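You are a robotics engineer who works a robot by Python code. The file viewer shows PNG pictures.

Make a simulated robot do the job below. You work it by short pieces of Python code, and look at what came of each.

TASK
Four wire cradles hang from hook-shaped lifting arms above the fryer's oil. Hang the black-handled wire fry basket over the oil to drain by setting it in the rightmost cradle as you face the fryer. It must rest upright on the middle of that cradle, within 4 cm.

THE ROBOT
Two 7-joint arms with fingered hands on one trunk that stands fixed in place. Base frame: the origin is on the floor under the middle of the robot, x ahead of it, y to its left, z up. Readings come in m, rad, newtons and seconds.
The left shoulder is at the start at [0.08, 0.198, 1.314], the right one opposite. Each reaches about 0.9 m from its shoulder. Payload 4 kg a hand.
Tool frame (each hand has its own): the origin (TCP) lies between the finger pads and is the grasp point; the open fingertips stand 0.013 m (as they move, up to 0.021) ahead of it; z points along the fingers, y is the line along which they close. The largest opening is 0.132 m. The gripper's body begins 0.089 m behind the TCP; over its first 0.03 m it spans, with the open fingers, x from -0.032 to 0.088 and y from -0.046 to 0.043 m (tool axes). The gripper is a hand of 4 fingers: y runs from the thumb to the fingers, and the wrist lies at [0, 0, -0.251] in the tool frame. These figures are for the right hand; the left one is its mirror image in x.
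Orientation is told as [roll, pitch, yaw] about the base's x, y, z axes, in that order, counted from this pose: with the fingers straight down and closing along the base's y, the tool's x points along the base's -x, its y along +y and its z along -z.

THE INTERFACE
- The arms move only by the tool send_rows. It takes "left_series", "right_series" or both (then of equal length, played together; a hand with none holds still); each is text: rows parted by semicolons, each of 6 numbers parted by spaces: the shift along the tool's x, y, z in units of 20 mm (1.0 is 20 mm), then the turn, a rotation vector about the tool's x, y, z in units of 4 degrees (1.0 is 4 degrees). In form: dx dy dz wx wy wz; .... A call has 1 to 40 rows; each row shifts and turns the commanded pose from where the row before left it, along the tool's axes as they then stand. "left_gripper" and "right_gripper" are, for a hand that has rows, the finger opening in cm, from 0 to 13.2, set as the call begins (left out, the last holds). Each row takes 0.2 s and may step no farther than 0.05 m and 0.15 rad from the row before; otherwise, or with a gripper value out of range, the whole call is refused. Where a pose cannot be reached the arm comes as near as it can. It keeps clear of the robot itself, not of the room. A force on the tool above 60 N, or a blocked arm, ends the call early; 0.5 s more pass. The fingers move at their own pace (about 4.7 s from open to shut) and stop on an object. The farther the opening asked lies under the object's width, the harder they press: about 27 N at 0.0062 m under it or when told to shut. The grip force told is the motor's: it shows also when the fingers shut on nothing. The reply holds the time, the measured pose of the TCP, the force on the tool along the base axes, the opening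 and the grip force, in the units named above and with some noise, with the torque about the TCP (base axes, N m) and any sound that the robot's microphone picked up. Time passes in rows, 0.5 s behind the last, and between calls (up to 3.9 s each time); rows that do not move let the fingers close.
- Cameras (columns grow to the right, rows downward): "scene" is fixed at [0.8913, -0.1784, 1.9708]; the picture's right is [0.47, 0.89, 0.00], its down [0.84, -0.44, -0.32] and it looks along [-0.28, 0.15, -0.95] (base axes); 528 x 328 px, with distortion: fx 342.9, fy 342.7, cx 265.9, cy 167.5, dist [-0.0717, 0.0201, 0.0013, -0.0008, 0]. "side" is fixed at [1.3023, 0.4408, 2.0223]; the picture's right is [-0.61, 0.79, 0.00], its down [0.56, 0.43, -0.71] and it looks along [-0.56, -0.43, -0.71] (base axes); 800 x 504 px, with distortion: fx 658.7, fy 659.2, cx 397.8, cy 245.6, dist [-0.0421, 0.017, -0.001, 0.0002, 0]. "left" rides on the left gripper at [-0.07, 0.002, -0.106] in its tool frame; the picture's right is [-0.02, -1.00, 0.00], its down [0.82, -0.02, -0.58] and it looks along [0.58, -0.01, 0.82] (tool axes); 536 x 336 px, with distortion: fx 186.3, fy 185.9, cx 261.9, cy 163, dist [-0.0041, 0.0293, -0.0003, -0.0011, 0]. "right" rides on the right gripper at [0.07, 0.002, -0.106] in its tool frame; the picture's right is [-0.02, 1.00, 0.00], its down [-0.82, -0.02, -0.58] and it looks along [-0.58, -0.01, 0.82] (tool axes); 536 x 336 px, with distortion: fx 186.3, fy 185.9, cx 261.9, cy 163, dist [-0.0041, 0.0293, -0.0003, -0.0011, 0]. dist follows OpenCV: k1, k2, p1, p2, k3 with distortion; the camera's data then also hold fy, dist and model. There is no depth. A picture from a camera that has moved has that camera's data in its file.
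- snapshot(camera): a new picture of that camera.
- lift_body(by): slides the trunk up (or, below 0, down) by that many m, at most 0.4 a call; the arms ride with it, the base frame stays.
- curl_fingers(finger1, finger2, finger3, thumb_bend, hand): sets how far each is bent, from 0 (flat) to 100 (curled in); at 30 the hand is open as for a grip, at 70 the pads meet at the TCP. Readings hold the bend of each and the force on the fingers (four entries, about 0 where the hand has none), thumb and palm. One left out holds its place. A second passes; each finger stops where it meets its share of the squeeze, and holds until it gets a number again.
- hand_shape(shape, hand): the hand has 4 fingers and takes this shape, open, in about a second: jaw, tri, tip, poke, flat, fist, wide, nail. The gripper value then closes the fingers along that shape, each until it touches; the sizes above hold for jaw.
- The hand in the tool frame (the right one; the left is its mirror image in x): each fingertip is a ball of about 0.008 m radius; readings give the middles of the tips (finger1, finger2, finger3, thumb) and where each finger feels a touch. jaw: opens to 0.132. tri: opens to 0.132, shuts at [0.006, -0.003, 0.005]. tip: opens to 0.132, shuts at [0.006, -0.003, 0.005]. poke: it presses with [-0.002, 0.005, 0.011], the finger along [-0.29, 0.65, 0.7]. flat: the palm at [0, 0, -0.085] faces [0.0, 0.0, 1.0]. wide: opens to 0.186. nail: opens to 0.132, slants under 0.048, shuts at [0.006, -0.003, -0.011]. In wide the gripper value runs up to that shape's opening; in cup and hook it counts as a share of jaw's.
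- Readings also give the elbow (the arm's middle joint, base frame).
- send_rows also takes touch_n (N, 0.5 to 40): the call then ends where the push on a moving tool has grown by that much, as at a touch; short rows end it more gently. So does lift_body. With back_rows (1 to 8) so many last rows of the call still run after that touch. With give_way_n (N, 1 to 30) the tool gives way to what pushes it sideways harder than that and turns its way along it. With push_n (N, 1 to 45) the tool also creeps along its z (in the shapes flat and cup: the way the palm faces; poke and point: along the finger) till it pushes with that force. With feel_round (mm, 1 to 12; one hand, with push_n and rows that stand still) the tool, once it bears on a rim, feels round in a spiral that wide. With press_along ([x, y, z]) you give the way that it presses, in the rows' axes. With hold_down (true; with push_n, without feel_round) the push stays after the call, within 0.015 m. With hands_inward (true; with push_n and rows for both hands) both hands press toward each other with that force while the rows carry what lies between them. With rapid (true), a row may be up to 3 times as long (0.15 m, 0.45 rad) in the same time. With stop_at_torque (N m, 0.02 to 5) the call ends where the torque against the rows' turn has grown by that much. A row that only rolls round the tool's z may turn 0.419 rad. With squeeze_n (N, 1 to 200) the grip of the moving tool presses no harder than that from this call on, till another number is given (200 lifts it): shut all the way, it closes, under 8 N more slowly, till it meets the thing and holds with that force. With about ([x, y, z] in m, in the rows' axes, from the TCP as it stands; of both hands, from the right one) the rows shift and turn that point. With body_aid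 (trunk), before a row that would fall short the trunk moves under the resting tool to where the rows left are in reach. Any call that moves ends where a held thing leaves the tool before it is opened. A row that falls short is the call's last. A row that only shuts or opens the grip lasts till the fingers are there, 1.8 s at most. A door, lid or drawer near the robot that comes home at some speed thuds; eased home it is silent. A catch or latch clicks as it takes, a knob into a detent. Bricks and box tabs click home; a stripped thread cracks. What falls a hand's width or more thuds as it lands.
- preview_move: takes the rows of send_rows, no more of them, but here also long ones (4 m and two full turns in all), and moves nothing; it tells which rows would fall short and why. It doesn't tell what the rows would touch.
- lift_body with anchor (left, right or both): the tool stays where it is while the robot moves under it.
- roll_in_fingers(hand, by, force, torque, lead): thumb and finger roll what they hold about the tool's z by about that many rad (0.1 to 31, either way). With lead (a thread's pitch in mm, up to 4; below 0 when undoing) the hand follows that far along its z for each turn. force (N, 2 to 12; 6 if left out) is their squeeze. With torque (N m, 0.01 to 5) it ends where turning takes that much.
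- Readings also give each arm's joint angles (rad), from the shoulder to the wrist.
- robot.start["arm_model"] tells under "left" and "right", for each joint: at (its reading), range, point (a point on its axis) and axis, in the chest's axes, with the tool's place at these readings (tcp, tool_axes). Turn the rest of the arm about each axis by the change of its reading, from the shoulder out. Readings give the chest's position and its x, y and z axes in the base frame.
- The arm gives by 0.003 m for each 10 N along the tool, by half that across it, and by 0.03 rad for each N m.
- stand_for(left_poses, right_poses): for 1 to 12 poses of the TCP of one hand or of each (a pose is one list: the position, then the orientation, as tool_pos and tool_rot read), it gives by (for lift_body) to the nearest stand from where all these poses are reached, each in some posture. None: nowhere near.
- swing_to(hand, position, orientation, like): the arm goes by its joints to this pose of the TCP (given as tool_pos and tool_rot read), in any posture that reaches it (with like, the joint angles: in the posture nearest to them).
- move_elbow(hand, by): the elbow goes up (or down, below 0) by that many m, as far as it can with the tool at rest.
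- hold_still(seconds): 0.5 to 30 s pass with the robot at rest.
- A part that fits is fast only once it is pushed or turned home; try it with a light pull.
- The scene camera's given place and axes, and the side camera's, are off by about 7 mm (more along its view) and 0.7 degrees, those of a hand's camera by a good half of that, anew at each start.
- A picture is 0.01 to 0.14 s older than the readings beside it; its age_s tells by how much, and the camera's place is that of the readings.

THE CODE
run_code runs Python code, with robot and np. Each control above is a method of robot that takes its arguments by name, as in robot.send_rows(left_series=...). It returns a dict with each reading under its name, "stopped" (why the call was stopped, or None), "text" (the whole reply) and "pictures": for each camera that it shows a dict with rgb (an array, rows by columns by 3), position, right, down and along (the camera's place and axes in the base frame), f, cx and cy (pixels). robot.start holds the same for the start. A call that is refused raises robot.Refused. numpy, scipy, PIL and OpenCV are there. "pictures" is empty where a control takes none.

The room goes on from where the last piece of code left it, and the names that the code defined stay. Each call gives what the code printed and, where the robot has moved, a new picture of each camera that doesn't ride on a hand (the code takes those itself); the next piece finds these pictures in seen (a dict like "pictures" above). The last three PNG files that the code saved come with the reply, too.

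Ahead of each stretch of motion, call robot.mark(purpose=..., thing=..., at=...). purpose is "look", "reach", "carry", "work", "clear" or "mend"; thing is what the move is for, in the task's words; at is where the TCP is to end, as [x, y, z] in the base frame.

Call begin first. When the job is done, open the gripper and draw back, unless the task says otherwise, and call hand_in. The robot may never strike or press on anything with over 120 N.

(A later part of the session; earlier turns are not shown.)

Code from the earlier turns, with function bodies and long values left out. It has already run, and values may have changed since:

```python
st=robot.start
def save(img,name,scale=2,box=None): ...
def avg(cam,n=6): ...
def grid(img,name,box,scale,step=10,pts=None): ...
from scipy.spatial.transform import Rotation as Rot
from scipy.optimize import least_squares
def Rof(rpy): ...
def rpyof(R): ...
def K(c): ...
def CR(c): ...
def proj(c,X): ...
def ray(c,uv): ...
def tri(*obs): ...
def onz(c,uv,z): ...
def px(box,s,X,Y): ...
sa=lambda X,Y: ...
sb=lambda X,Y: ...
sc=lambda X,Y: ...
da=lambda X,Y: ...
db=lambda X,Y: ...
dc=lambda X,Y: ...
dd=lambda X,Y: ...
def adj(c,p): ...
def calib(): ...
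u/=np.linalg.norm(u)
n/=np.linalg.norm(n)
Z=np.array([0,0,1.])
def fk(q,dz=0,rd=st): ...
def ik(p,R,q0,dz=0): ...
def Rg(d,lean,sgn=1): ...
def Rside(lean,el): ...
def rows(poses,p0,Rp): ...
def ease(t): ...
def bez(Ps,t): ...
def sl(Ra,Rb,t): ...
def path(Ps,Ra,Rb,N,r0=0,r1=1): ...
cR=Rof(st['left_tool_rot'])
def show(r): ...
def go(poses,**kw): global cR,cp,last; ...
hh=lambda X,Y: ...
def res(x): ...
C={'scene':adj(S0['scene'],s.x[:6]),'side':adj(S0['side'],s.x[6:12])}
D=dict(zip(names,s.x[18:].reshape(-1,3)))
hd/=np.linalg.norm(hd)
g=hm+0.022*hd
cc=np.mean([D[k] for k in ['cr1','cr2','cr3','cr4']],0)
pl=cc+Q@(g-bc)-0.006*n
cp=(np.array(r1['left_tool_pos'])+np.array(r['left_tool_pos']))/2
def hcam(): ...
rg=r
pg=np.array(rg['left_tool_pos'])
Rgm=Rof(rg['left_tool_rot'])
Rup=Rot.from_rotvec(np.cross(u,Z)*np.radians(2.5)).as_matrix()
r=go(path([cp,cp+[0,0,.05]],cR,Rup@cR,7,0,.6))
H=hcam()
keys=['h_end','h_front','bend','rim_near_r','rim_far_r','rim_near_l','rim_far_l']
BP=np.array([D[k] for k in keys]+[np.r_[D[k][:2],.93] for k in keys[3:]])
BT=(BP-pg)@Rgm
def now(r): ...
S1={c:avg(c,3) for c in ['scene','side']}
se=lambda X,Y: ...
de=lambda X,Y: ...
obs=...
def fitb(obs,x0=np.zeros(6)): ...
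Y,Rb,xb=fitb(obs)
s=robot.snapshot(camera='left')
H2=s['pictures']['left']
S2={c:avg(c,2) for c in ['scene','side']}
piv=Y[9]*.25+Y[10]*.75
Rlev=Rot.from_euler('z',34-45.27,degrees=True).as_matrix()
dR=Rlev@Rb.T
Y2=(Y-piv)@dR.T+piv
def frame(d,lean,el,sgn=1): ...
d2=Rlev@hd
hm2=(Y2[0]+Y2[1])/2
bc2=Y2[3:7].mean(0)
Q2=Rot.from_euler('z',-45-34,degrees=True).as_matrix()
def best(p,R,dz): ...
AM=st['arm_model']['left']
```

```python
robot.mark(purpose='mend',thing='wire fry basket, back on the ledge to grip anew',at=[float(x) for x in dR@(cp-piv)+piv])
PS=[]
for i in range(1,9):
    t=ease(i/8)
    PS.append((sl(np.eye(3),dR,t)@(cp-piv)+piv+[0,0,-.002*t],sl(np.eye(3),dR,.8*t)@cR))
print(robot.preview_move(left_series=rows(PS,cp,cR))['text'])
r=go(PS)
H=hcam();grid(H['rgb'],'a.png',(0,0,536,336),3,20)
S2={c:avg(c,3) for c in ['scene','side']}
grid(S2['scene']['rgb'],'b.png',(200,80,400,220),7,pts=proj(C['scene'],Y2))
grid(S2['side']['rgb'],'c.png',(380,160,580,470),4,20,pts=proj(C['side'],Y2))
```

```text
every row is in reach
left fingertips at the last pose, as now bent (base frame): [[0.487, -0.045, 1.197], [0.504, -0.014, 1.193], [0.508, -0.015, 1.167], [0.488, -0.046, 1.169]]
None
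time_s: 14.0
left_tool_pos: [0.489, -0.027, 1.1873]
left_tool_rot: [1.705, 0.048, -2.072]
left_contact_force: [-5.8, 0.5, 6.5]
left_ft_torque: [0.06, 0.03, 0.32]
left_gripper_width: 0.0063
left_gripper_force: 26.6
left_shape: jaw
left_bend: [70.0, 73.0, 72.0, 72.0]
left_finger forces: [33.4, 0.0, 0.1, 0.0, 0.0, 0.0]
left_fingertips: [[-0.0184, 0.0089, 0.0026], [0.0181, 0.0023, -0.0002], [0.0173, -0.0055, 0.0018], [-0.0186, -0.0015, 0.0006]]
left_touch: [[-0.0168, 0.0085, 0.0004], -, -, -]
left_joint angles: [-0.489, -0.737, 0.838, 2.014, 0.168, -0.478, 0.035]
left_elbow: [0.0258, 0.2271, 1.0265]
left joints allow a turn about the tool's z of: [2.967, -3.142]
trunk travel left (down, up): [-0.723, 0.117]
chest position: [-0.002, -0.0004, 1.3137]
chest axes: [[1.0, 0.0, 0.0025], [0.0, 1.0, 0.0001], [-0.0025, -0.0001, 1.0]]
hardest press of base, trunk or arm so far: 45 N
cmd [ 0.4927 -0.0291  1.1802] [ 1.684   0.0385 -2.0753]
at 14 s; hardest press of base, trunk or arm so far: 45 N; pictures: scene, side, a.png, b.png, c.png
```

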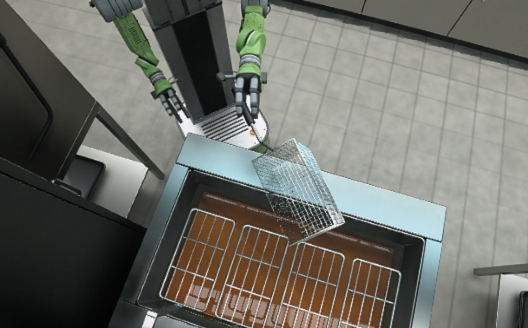

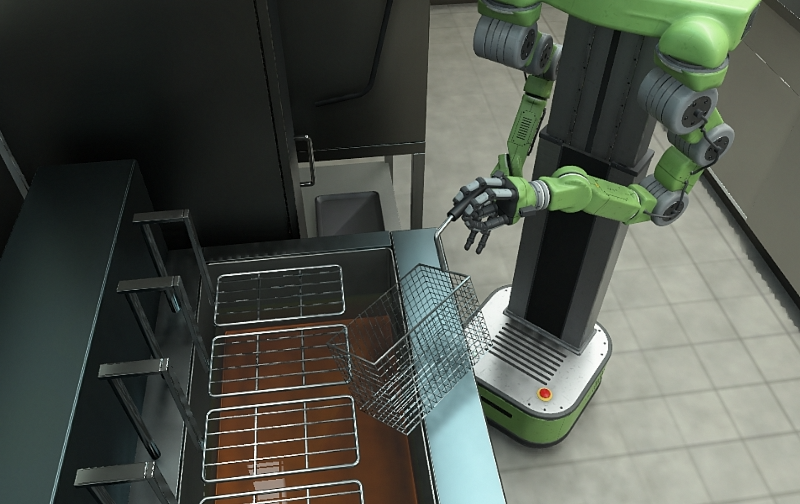

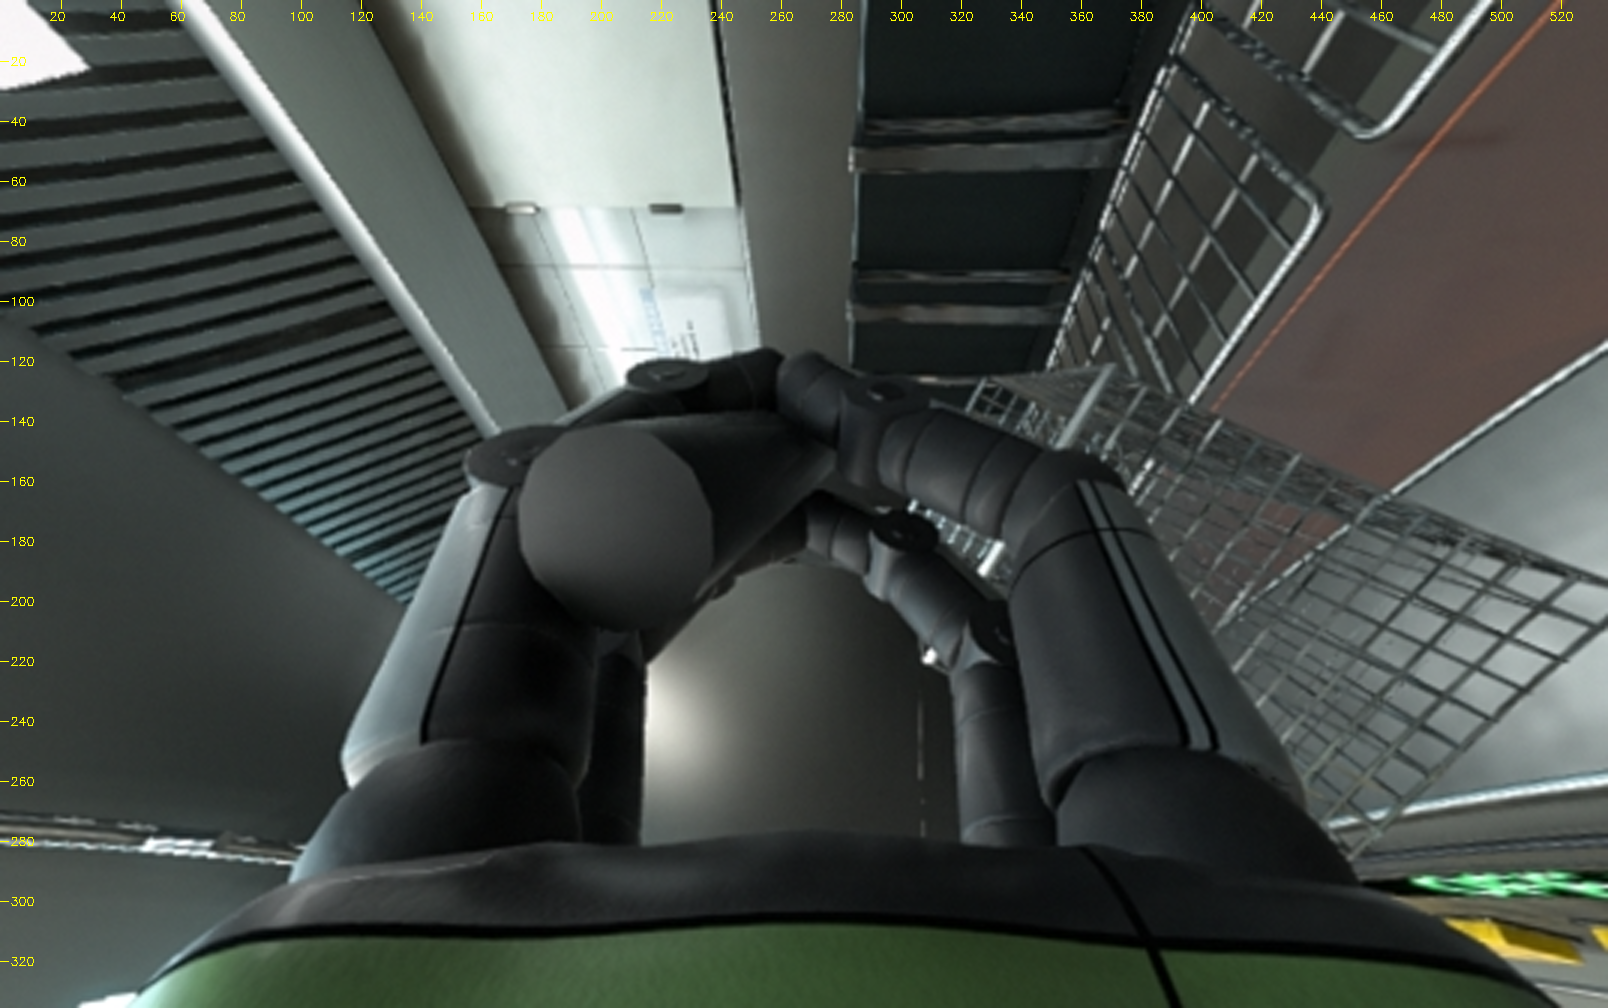

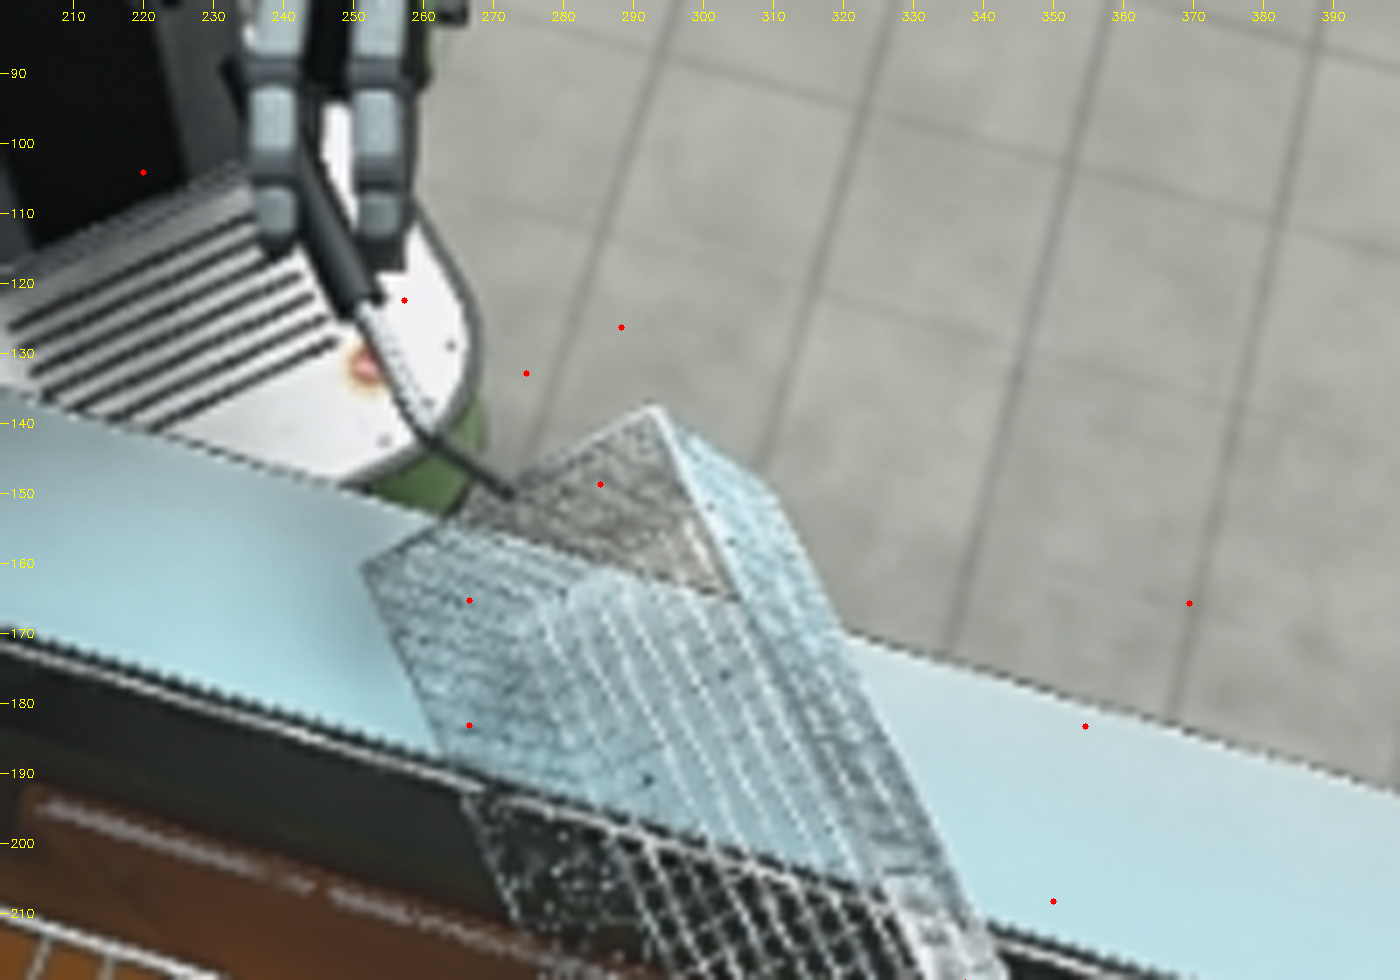

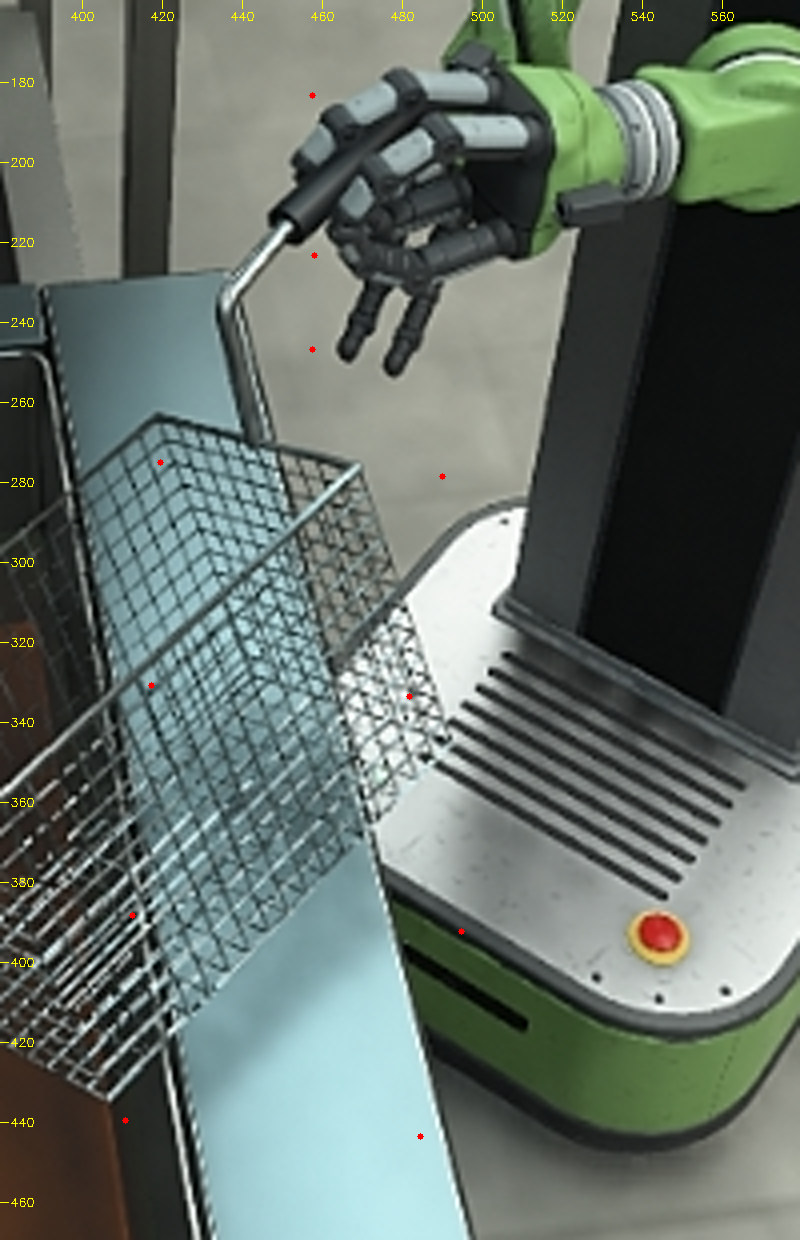

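```python
S2={c:avg(c,4) for c in ['scene','side']}
grid(S2['scene']['rgb'],'a.png',(210,70,380,270),6)
grid(S2['side']['rgb'],'b.png',(310,160,540,450),4,20)
grid(S2['side']['rgb'],'c.png',(425,160,545,250),10,10)
```

```text
at 14 s; hardest press of base, trunk or arm so far: 45 N; pictures: a.png, b.png, c.png
```

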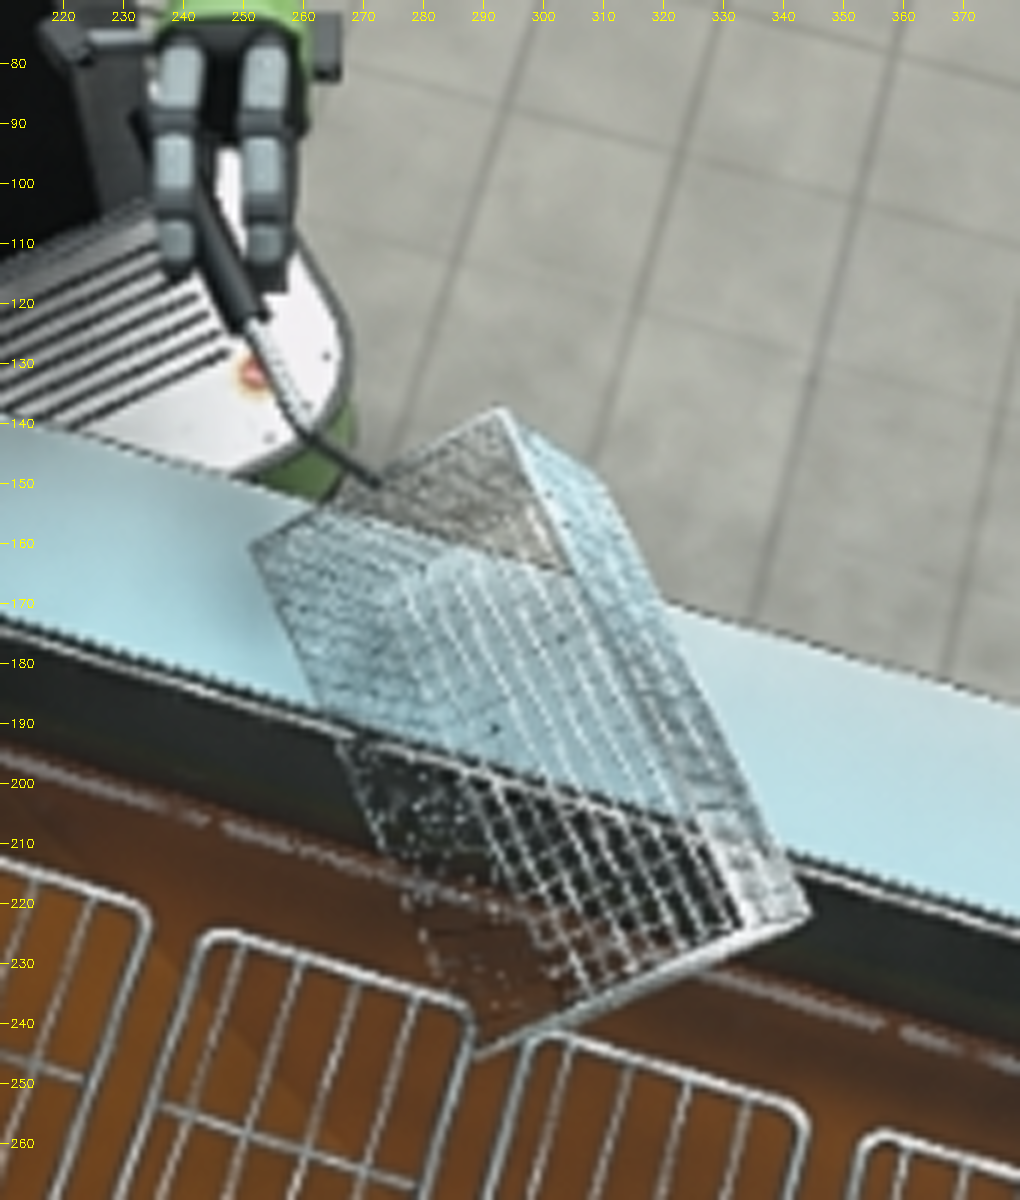

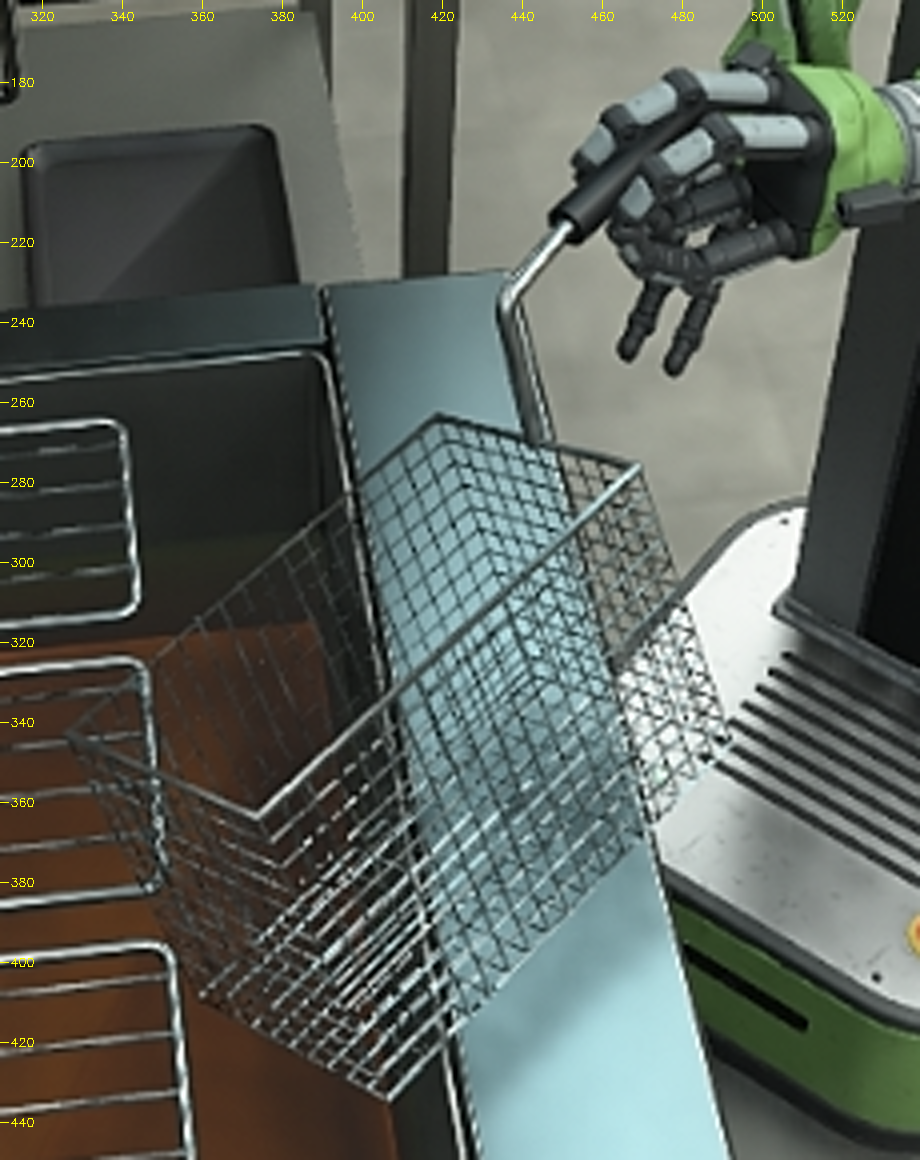

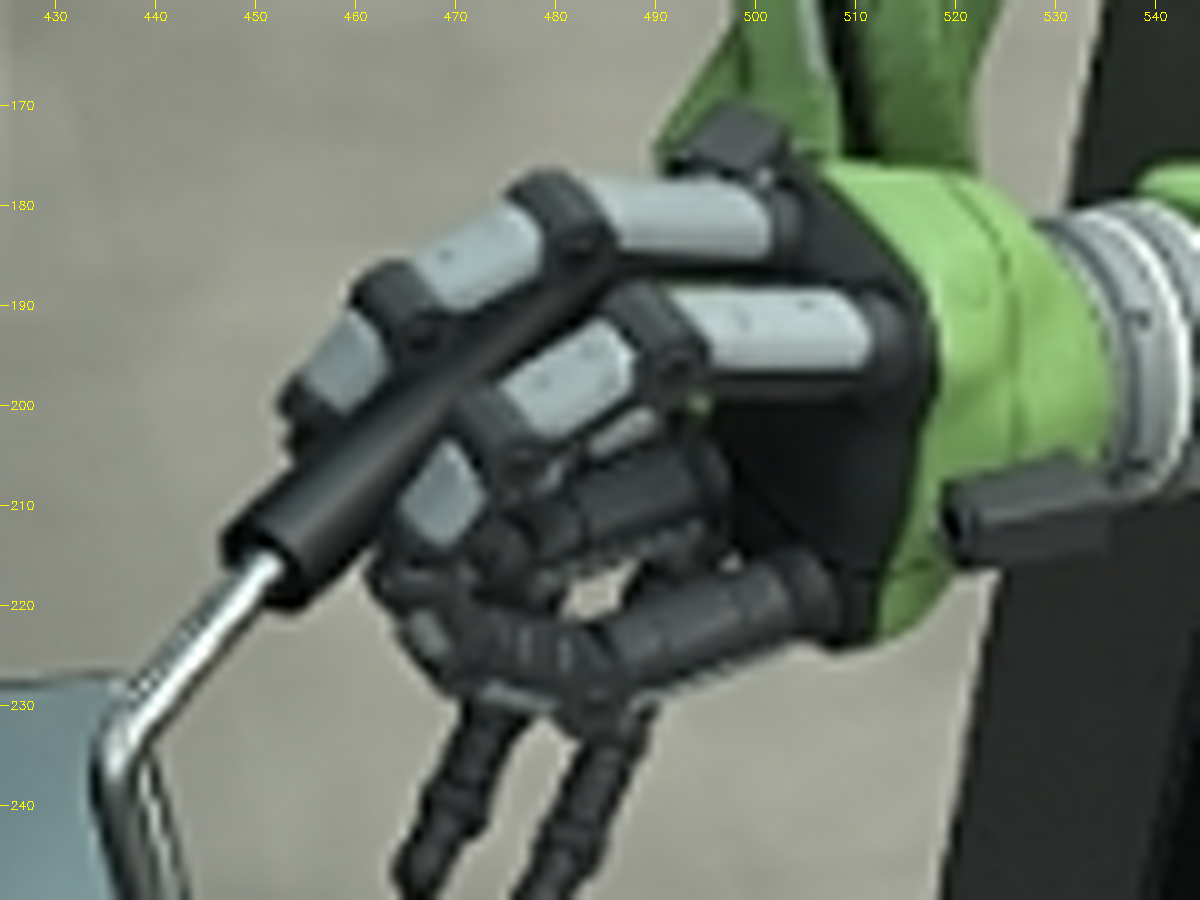

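```python
se=lambda X,Y:px((210,70),6,X,Y); de=lambda X,Y:px((310,160),4,X,Y)
keys=keys[:7]+['b_near_r','b_far_r','b_near_l','b_far_l']
obs={'h_front':(se(250,322),de(567,226)),'bend':(se(308,432),de(508,302)),
'rim_near_r':(se(501,409),de(640,465)),'rim_far_r':(se(248,546),de(438,415)),'rim_near_l':(se(812,913),de(257,816)),'rim_far_l':(se(474,1057),de(66,738)),
'b_near_r':(se(603,482),de(731,740)),'b_near_l':(None,de(389,1100))}
Y,Rb,xb=fitb(obs,np.array([-.04,0,0,0,0,-.7]))
uu=np.array([1,1,0])/2**.5;nn=np.array([1,-1,0])/2**.5
for k,y in zip(keys,Y): print(k,y,'u,n',round(y@uu,3),round(y@nn,3))
print((Y[:3]-r['left_tool_pos'])@Rof(r['left_tool_rot']))
print(Rof(r['left_tool_rot']))
```

```text
rms 1.7329335744347005 shift [-0.0469  0.0006  0.0146] yaw -3.4750612394921427 pitch -1.0977078761585584 roll 23.572826039262868
h_end [ 0.4151 -0.0239  1.1993] u,n 0.277 0.31
h_front [ 0.5252 -0.0268  1.1933] u,n 0.352 0.39
bend [ 0.5765 -0.026   1.1823] u,n 0.389 0.426
rim_near_r [0.5911 0.0619 1.1441] u,n 0.462 0.374
rim_far_r [ 0.5849 -0.0606  1.093 ] u,n 0.371 0.456
rim_near_l [0.8394 0.0466 1.1397] u,n 0.627 0.561
rim_far_l [ 0.832  -0.0746  1.0858] u,n 0.536 0.641
b_near_r [0.5922 0.1291 0.9902] u,n 0.51 0.327
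b_far_r [0.586  0.0075 0.937 ] u,n 0.42 0.409
b_near_l [0.8406 0.114  0.9854] u,n 0.675 0.514
b_far_l [ 0.8331 -0.0075  0.9323] u,n 0.584 0.594
[[-0.0322  0.0223 -0.0639]
 [ 0.0178  0.0008  0.032 ]
 [ 0.0427 -0.0172  0.0746]]
[[ 0.4799 -0.1402  0.866 ]
 [ 0.876   0.0226 -0.4818]
 [ 0.048   0.9899  0.1336]]
at 14 s; hardest press of base, trunk or arm so far: 45 N; pictures: none, as the robot has not moved
```

```python
piv=np.array([0.586,0.0075,0.932]);ax=Y[10]-Y[8];ax[2]=0;ax/=np.linalg.norm(ax)
pm=np.array(r['left_tool_pos']);Rm=Rof(r['left_tool_rot'])
PS=[]
for i in range(1,11):
    t=ease(i/10);Rr=Rot.from_rotvec(-ax*np.radians(23)*t).as_matrix()
    PS.append((Rr@(cp+(pm-cp)*np.array([1,1,.6])*t-piv)+piv,Rr@sl(cR,Rm,t*.7)))
t=robot.preview_move(left_series=rows(PS,cp,cR))['text'];print(t)
q=np.array(r['left_joint angles'])
for p,R in PS:
    q,e=ik(p,R,q);print(p,q,round(e,3),fk(q)[2][3])
```

```text
every row is in reach
left fingertips at the last pose, as now bent (base frame): [[0.488, 0.064, 1.194], [0.504, 0.092, 1.176], [0.506, 0.088, 1.169], [0.487, 0.06, 1.185]]
[ 0.4928 -0.0263  1.1808] [-0.4826 -0.7403  0.8399  2.0107  0.1846 -0.4884  0.0429] 0.0 [0.0264 0.2252 1.0253]
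[ 0.493  -0.0185  1.1822] [-0.4547 -0.7462  0.8273  2.0226  0.2432 -0.4664  0.0083] 0.0 [0.0222 0.2254 1.025 ]
[ 0.4932 -0.007   1.1838] [-0.4127 -0.7485  0.8008  2.0426  0.3403 -0.4389 -0.0504] 0.0 [0.0165 0.2249 1.0239]
[0.4936 0.0072 1.1851] [-0.3607 -0.7397  0.7542  2.0722  0.4729 -0.4147 -0.1305] 0.0 [0.0103 0.2234 1.0214]
[0.4939 0.0226 1.1856] [-0.3033 -0.7168  0.6865  2.1101  0.6287 -0.3994 -0.2225] 0.0 [0.0044 0.2208 1.0172]
[0.4943 0.0381 1.1851] [-0.2458 -0.6843  0.6064  2.1506  0.79   -0.3929 -0.3145] 0.0 [-0.0006  0.2173  1.0125]
[0.4947 0.0523 1.1838] [-0.1934 -0.6503  0.5275  2.1867  0.9401 -0.3925 -0.3977] 0.0 [-0.0047  0.2137  1.0081]
[0.4949 0.0639 1.1822] [-0.1509 -0.6214  0.4616  2.2139  1.0639 -0.3953 -0.4652] 0.0 [-0.0077  0.2104  1.0048]
[0.4951 0.0718 1.1807] [-0.1226 -0.602   0.4174  2.2305  1.1477 -0.3985 -0.5103] 0.0 [-0.0096  0.2081  1.0027]
[0.4952 0.0747 1.1802] [-0.1123 -0.5949  0.4013  2.2363  1.1786 -0.4    -0.5268] 0.0 [-0.0103  0.2072  1.002 ]
at 14 s; hardest press of base, trunk or arm so far: 45 N; pictures: scene, side
```

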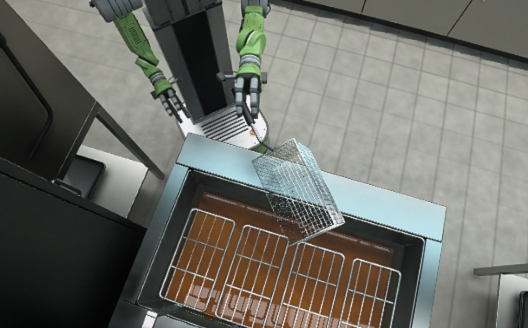

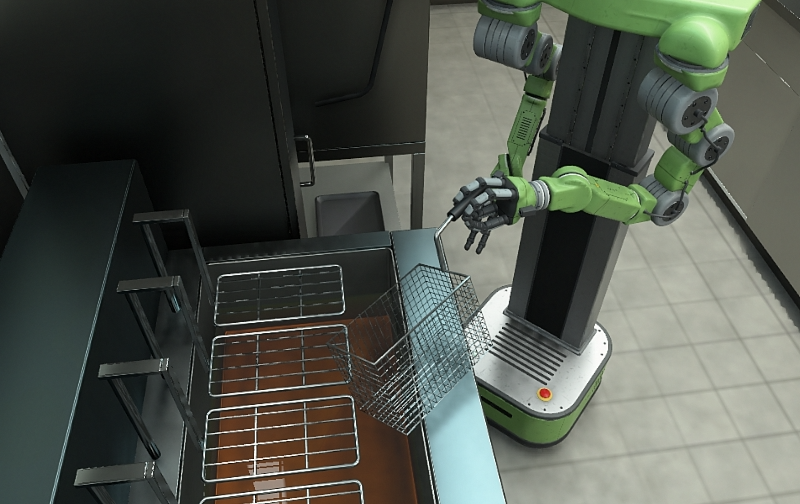

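```python
robot.mark(purpose='mend',thing='wire fry basket, upright on the ledge',at=[float(x) for x in PS[-1][0]])
r=go(PS,left_gripper=1.3)
H=hcam();grid(H['rgb'],'c.png',(0,0,536,336),2,20)
S2={c:avg(c,4) for c in ['scene','side']}
grid(S2['scene']['rgb'],'a.png',(230,50,400,250),6)
grid(S2['side']['rgb'],'b.png',(330,180,600,470),4,20)
```

```text
None
time_s: 16.5
left_tool_pos: [0.4935, 0.0757, 1.1791]
left_tool_rot: [1.869, -0.321, -2.097]
left_contact_force: [-0.2, -1.0, -0.2]
left_ft_torque: [0.03, -0.03, 0.01]
left_gripper_width: 0.0136
left_gripper_force: 0.0
left_shape: jaw
left_bend: [66.0, 66.0, 66.0, 66.0]
left_finger forces: [0.0, 0.0, 0.0, 0.0, 0.7, 0.1]
left_fingertips: [[-0.0186, 0.0144, 0.0057], [0.0183, 0.0149, 0.0046], [0.0182, -0.0143, 0.0052], [-0.0189, -0.0146, 0.0053]]
left_touch: [-, -, -, [-0.0137, -0.0104, 0.0039]]
left_joint angles: [-0.108, -0.607, 0.422, 2.224, 1.185, -0.405, -0.525]
left_elbow: [-0.0108, 0.2075, 1.0038]
left joints allow a turn about the tool's z of: [2.618, -4.363]
trunk travel left (down, up): [-0.723, 0.117]
chest position: [0.0002, -0.0004, 1.3122]
chest axes: [[1.0, -0.0001, 0.0007], [0.0001, 1.0, 0.0002], [-0.0007, -0.0002, 1.0]]
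hardest press of base, trunk or arm so far: 45 N
cmd [0.4952 0.0747 1.1802] [ 1.8753 -0.3166 -2.0974]
at 16 s; hardest press of base, trunk or arm so far: 45 N; pictures: scene, side, c.png, a.png, b.png
```

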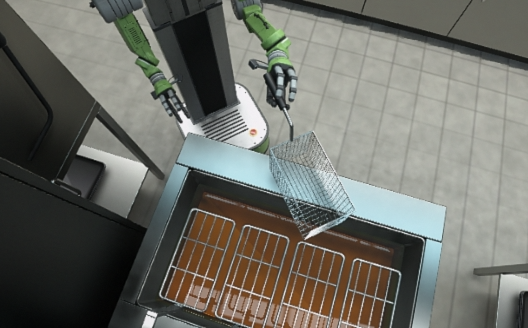

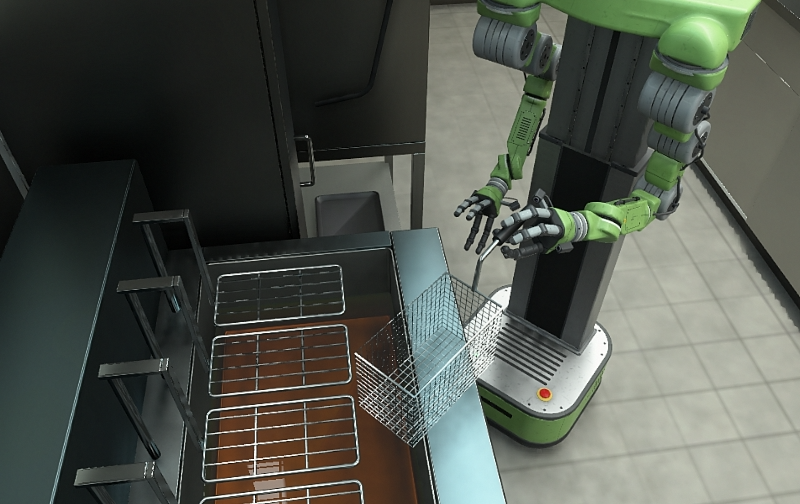

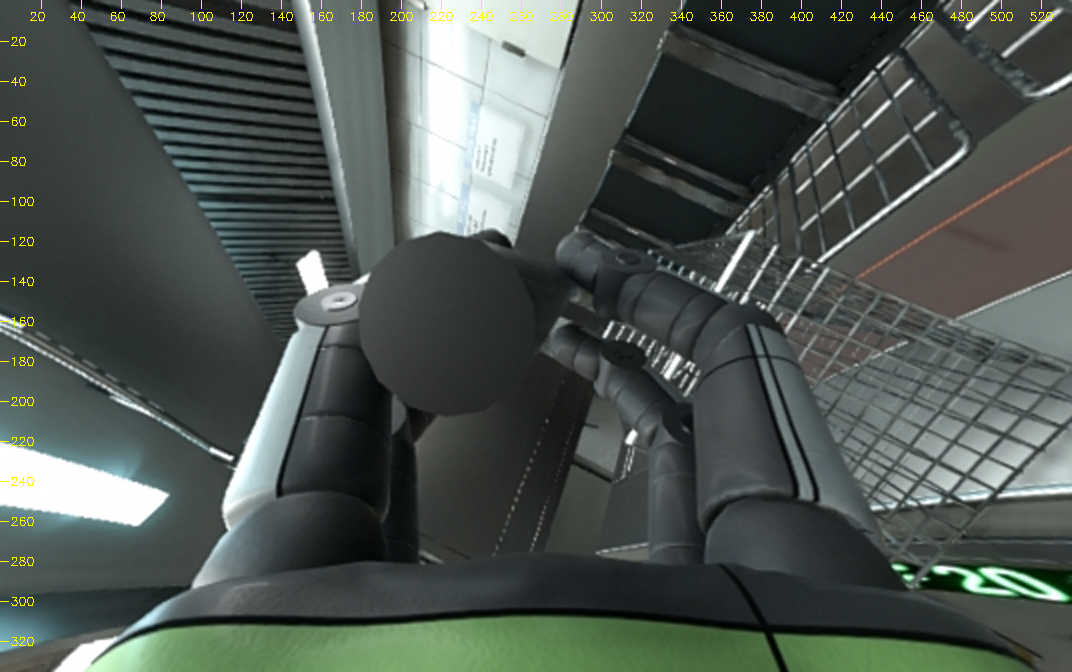

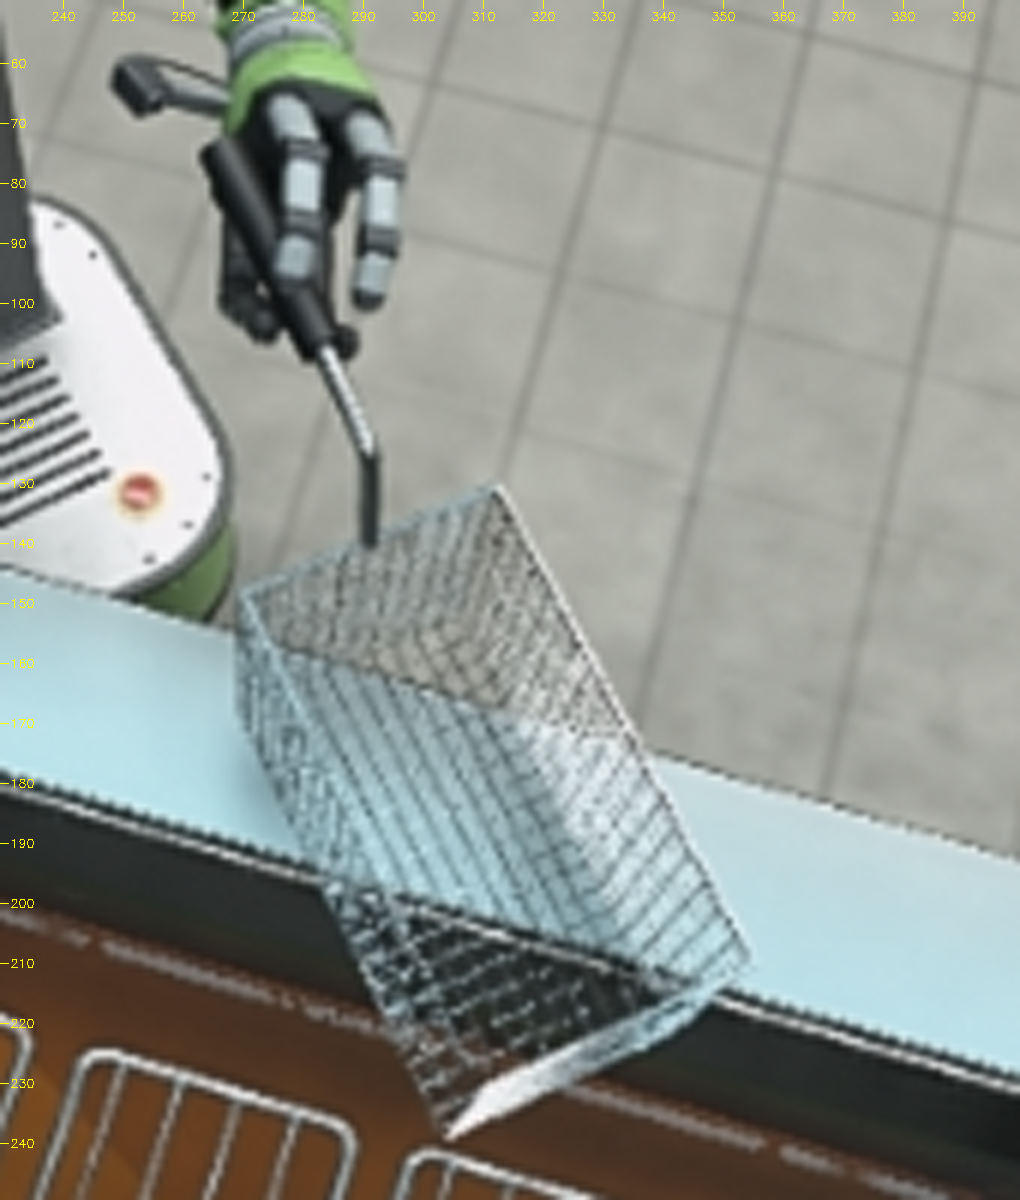

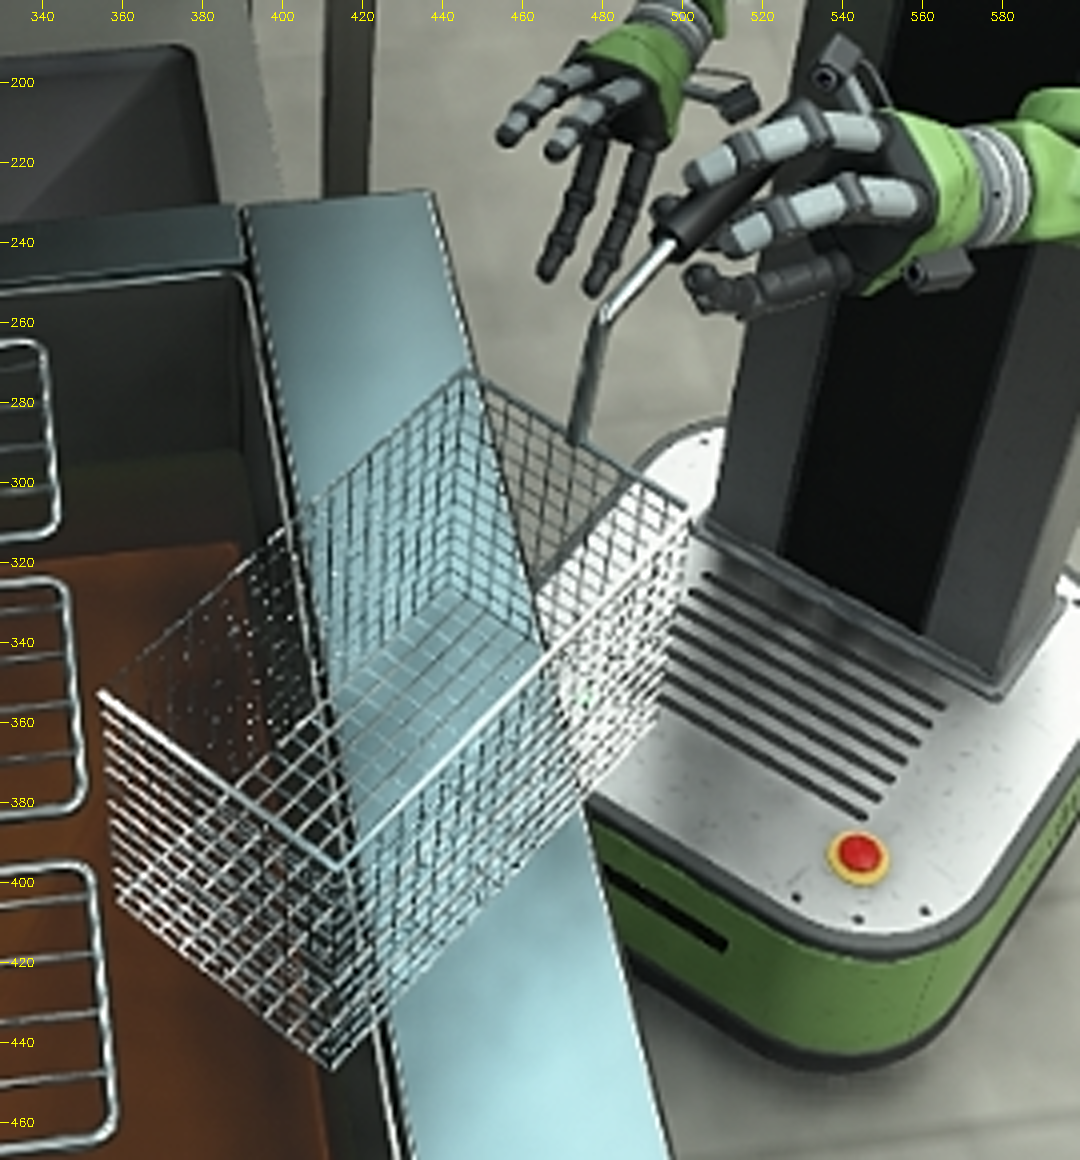

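```python
se=lambda X,Y:px((230,50),6,X,Y); de=lambda X,Y:px((330,180),4,X,Y)
obs={'h_end':(se(215,147),None),'h_front':(se(324,348),de(668,244)),'bend':(se(371,452),de(602,320)),
'rim_near_r':(se(499,485),de(688,506)),'rim_far_r':(se(242,592),de(468,369)),'rim_near_l':(se(754,958),de(341,868)),'rim_far_l':(se(449,1137),de(100,691)),
'b_far_l':(None,de(119,903)),'b_near_l':(None,de(332,1068))}
Y,Rb,xb=fitb(obs,np.array([-.04,0.1,0,0,0,-.8]))
for k,y in zip(keys,Y): print(k,y,'u,n',round(y@uu,3),round(y@nn,3), tri((C['scene'],obs[k][0]),(C['side'],obs[k][1])) if k in obs and all(obs[k]) else '')
print((Y[:3]-r['left_tool_pos'])@Rof(r['left_tool_rot']))
db_=Rb@u;db_[2]=0;db_/=np.linalg.norm(db_);bc2=Y[3:7].mean(0);print(bc2)
AM=st['arm_model']['right']; lo,hi=np.array(AM['range']).T
qr=np.array(r['right_joint angles']);rp=np.array(r['right_tool_pos']);rR=Rof(r['right_tool_rot'])
for lean in [5,10,15,20,25]:
    g2=bc2-.035*db_;g2[2]=1.085; p2=cc-.041*nn;p2[2]=1.105
    Ra,Rc=Rg(db_,-np.radians(lean)),Rg(nn,-np.radians(lean))
    poses=[(g2+[0,0,.08],Ra),(g2,Ra),(p2+[0,0,.06],Rc),(p2,Rc)]
    print(lean,robot.stand_for(right_poses=[[float(x) for x in list(p)+list(rpyof(Rr))] for p,Rr in poses])['text'])
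    for q0_ in ([-.4,.5,1,.5,1.9,2.2,-2.3],[-.4,.5,1,.5,1.2,-2.2,2.5],[-.4,.5,1,.5,1.2,-2.2,-2.8]):
        for p,Rr in poses[1:3]:
            q,e=ik(p,Rr,np.array(q0_));print('   ',q,round(e,3),fk(q)[2][3])
```

```text
rms 1.7025661662930394 shift [-0.0564  0.096  -0.0003] yaw -4.040799849380984 pitch -0.918297605889972 roll 0.9091582422862445
h_end [0.4058 0.0738 1.185 ] u,n 0.339 0.235 
h_front [0.5157 0.0679 1.1781] u,n 0.413 0.317 (array([0.5169, 0.0682, 1.179 ]), [0.0008, 0.0008])
bend [0.5668 0.0641 1.1666] u,n 0.446 0.355 (array([0.5658, 0.0654, 1.1675]), [0.0007, 0.0007])
rim_near_r [0.5804 0.1304 1.0972] u,n 0.503 0.318 (array([0.5824, 0.1297, 1.1014]), [0.0011, 0.0011])
rim_far_r [ 0.5732 -0.0023  1.0973] u,n 0.404 0.407 (array([ 0.5713, -0.0001,  1.0957]), [0.0003, 0.0003])
rim_near_l [0.8285 0.1129 1.0936] u,n 0.666 0.506 (array([0.8276, 0.1172, 1.0963]), [0.0005, 0.0005])
rim_far_l [ 0.8201 -0.0197  1.0907] u,n 0.566 0.594 (array([ 0.8225, -0.0297,  1.0801]), [0.0107, 0.0107])
b_near_r [0.5779 0.1332 0.9293] u,n 0.503 0.314 
b_far_r [0.5706 0.0006 0.9272] u,n 0.404 0.403 
b_near_l [0.826  0.1157 0.9253] u,n 0.666 0.502 
b_far_l [ 0.8176 -0.0169  0.9232] u,n 0.566 0.59 
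[[-0.0453  0.0136 -0.0742]
 [ 0.0045 -0.0063  0.0222]
 [ 0.0294 -0.0236  0.0651]]
[0.7005 0.0553 1.0947]
5 by: None
    [-0.4286  1.1117  0.4373  0.3511  2.2573  2.3004 -1.9251] 0.001 [ 0.3705 -0.0654  1.2708]
    [ 0.1269  1.1915  0.5436  0.2905  2.0538  2.5582 -1.9659] 0.001 [ 0.3934 -0.238   1.3137]
    [-0.4284  1.1145  0.4892  0.2644  0.763  -2.2463  2.8647] 0.001 [ 0.3689 -0.0662  1.2804]
    [ 0.1362  1.3345  0.5115  0.0349  0.7755 -2.2764  3.002 ] 0.154 [ 0.3923 -0.2408  1.3538]
    [-0.4308  1.2658 -0.2061  1.0599  1.1741 -2.7781 -3.002 ] 0.166 [ 0.3748 -0.0627  1.2117]
    [ 0.127   1.1917  0.4992  0.3593  1.0188 -2.6156 -3.002 ] 0.001 [ 0.396  -0.2384  1.3066]
10 by: 0.0
    [-0.4459  0.9504  0.602   0.4141  2.223   2.2837 -1.9121] 0.0 [ 0.3555 -0.0664  1.2482]
    [ 0.1043  1.0531  0.6921  0.3378  2.0137  2.533  -1.9503] 0.0 [ 0.3835 -0.2298  1.2944]
    [-0.4458  0.948   0.6618  0.3254  0.7084 -2.2313  2.8583] 0.0 [ 0.3534 -0.0675  1.2575]
    [ 0.1132  1.0972  0.8241  0.0349  0.7115 -2.2671  3.002 ] 0.12 [ 0.373  -0.2314  1.3278]
    [-0.4484  1.2013 -0.2062  1.1947  1.1329 -2.7853 -3.002 ] 0.172 [ 0.3659 -0.0606  1.191 ]
    [ 0.1044  1.0601  0.6089  0.4543  0.9654 -2.6254 -3.002 ] 0.0 [ 0.3885 -0.2304  1.2831]
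15 by: 0.0
    [-0.4641  0.8175  0.7155  0.4873  2.1996  2.2471 -1.8873] 0.0 [ 0.341  -0.0675  1.2277]
    [ 0.0808  0.9334  0.7994  0.4004  1.9813  2.4948 -1.9267] 0.0 [ 0.3741 -0.2218  1.2756]
    [-0.4639  0.8108  0.7753  0.4064  0.643  -2.2018  2.8419] 0.0 [ 0.3387 -0.0687  1.2358]
    [ 0.085   0.9597  1.0002  0.0349  0.6264 -2.2311  3.002 ] 0.05 [ 0.3584 -0.2218  1.3136]
    [-0.4671  1.1402 -0.2071  1.3238  1.0902 -2.7917 -3.002 ] 0.216 [ 0.356  -0.059   1.1717]
    [ 0.0809  0.959   0.6432  0.5965  0.9142 -2.6417 -3.002 ] 0.0 [ 0.3833 -0.2226  1.2577]
20 by: 0.0
    [-0.483   0.7015  0.7967  0.5662  2.1828  2.1966 -1.8544] 0.0 [ 0.3268 -0.0687  1.2084]
    [ 0.0564  0.826   0.878   0.4727  1.9546  2.446  -1.8967] 0.0 [ 0.3648 -0.2141  1.2571]
    [-0.4828  0.692   0.8522  0.4967  0.5688 -2.1596  2.818 ] 0.0 [ 0.3246 -0.07    1.2151]
    [ 0.0566  0.8399  1.11    0.0865  0.5452 -2.2046  3.002 ] 0.001 [ 0.3474 -0.2132  1.2964]
    [-0.4866  1.0861 -0.208   1.4399  1.0462 -2.7963 -3.002 ] 0.294 [ 0.3461 -0.0574  1.1551]
    [ 0.0565  0.8935  0.5991  0.7851  0.8663 -2.666  -3.002 ] 0.001 [ 0.3808 -0.2151  1.2304]
25 by: 0.0
    [-0.5024  0.5977  0.8543  0.6478  2.1701  2.1351 -1.815 ] 0.0 [ 0.3129 -0.0702  1.1899]
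    [ 0.0315  0.728   0.9346  0.5508  1.9325  2.3877 -1.8609] 0.0 [ 0.3557 -0.2067  1.2388]
    [-0.5022  0.5868  0.9035  0.5901  0.4873 -2.1058  2.7888] 0.0 [ 0.3109 -0.0713  1.1955]
    [ 0.0317  0.7131  1.1345  0.2648  0.4893 -2.22    3.002 ] 0.0 [ 0.3416 -0.2064  1.2664]
    [-0.5067  1.04   -0.2088  1.5407  1.0014 -2.799  -3.002 ] 0.398 [ 0.3365 -0.0558  1.1413]
    [ 0.0316  0.8818  0.45    1.0296  0.823  -2.6996 -3.002 ] 0.001 [ 0.3813 -0.2076  1.2014]
at 16 s; hardest press of base, trunk or arm so far: 45 N; pictures: scene, side
```

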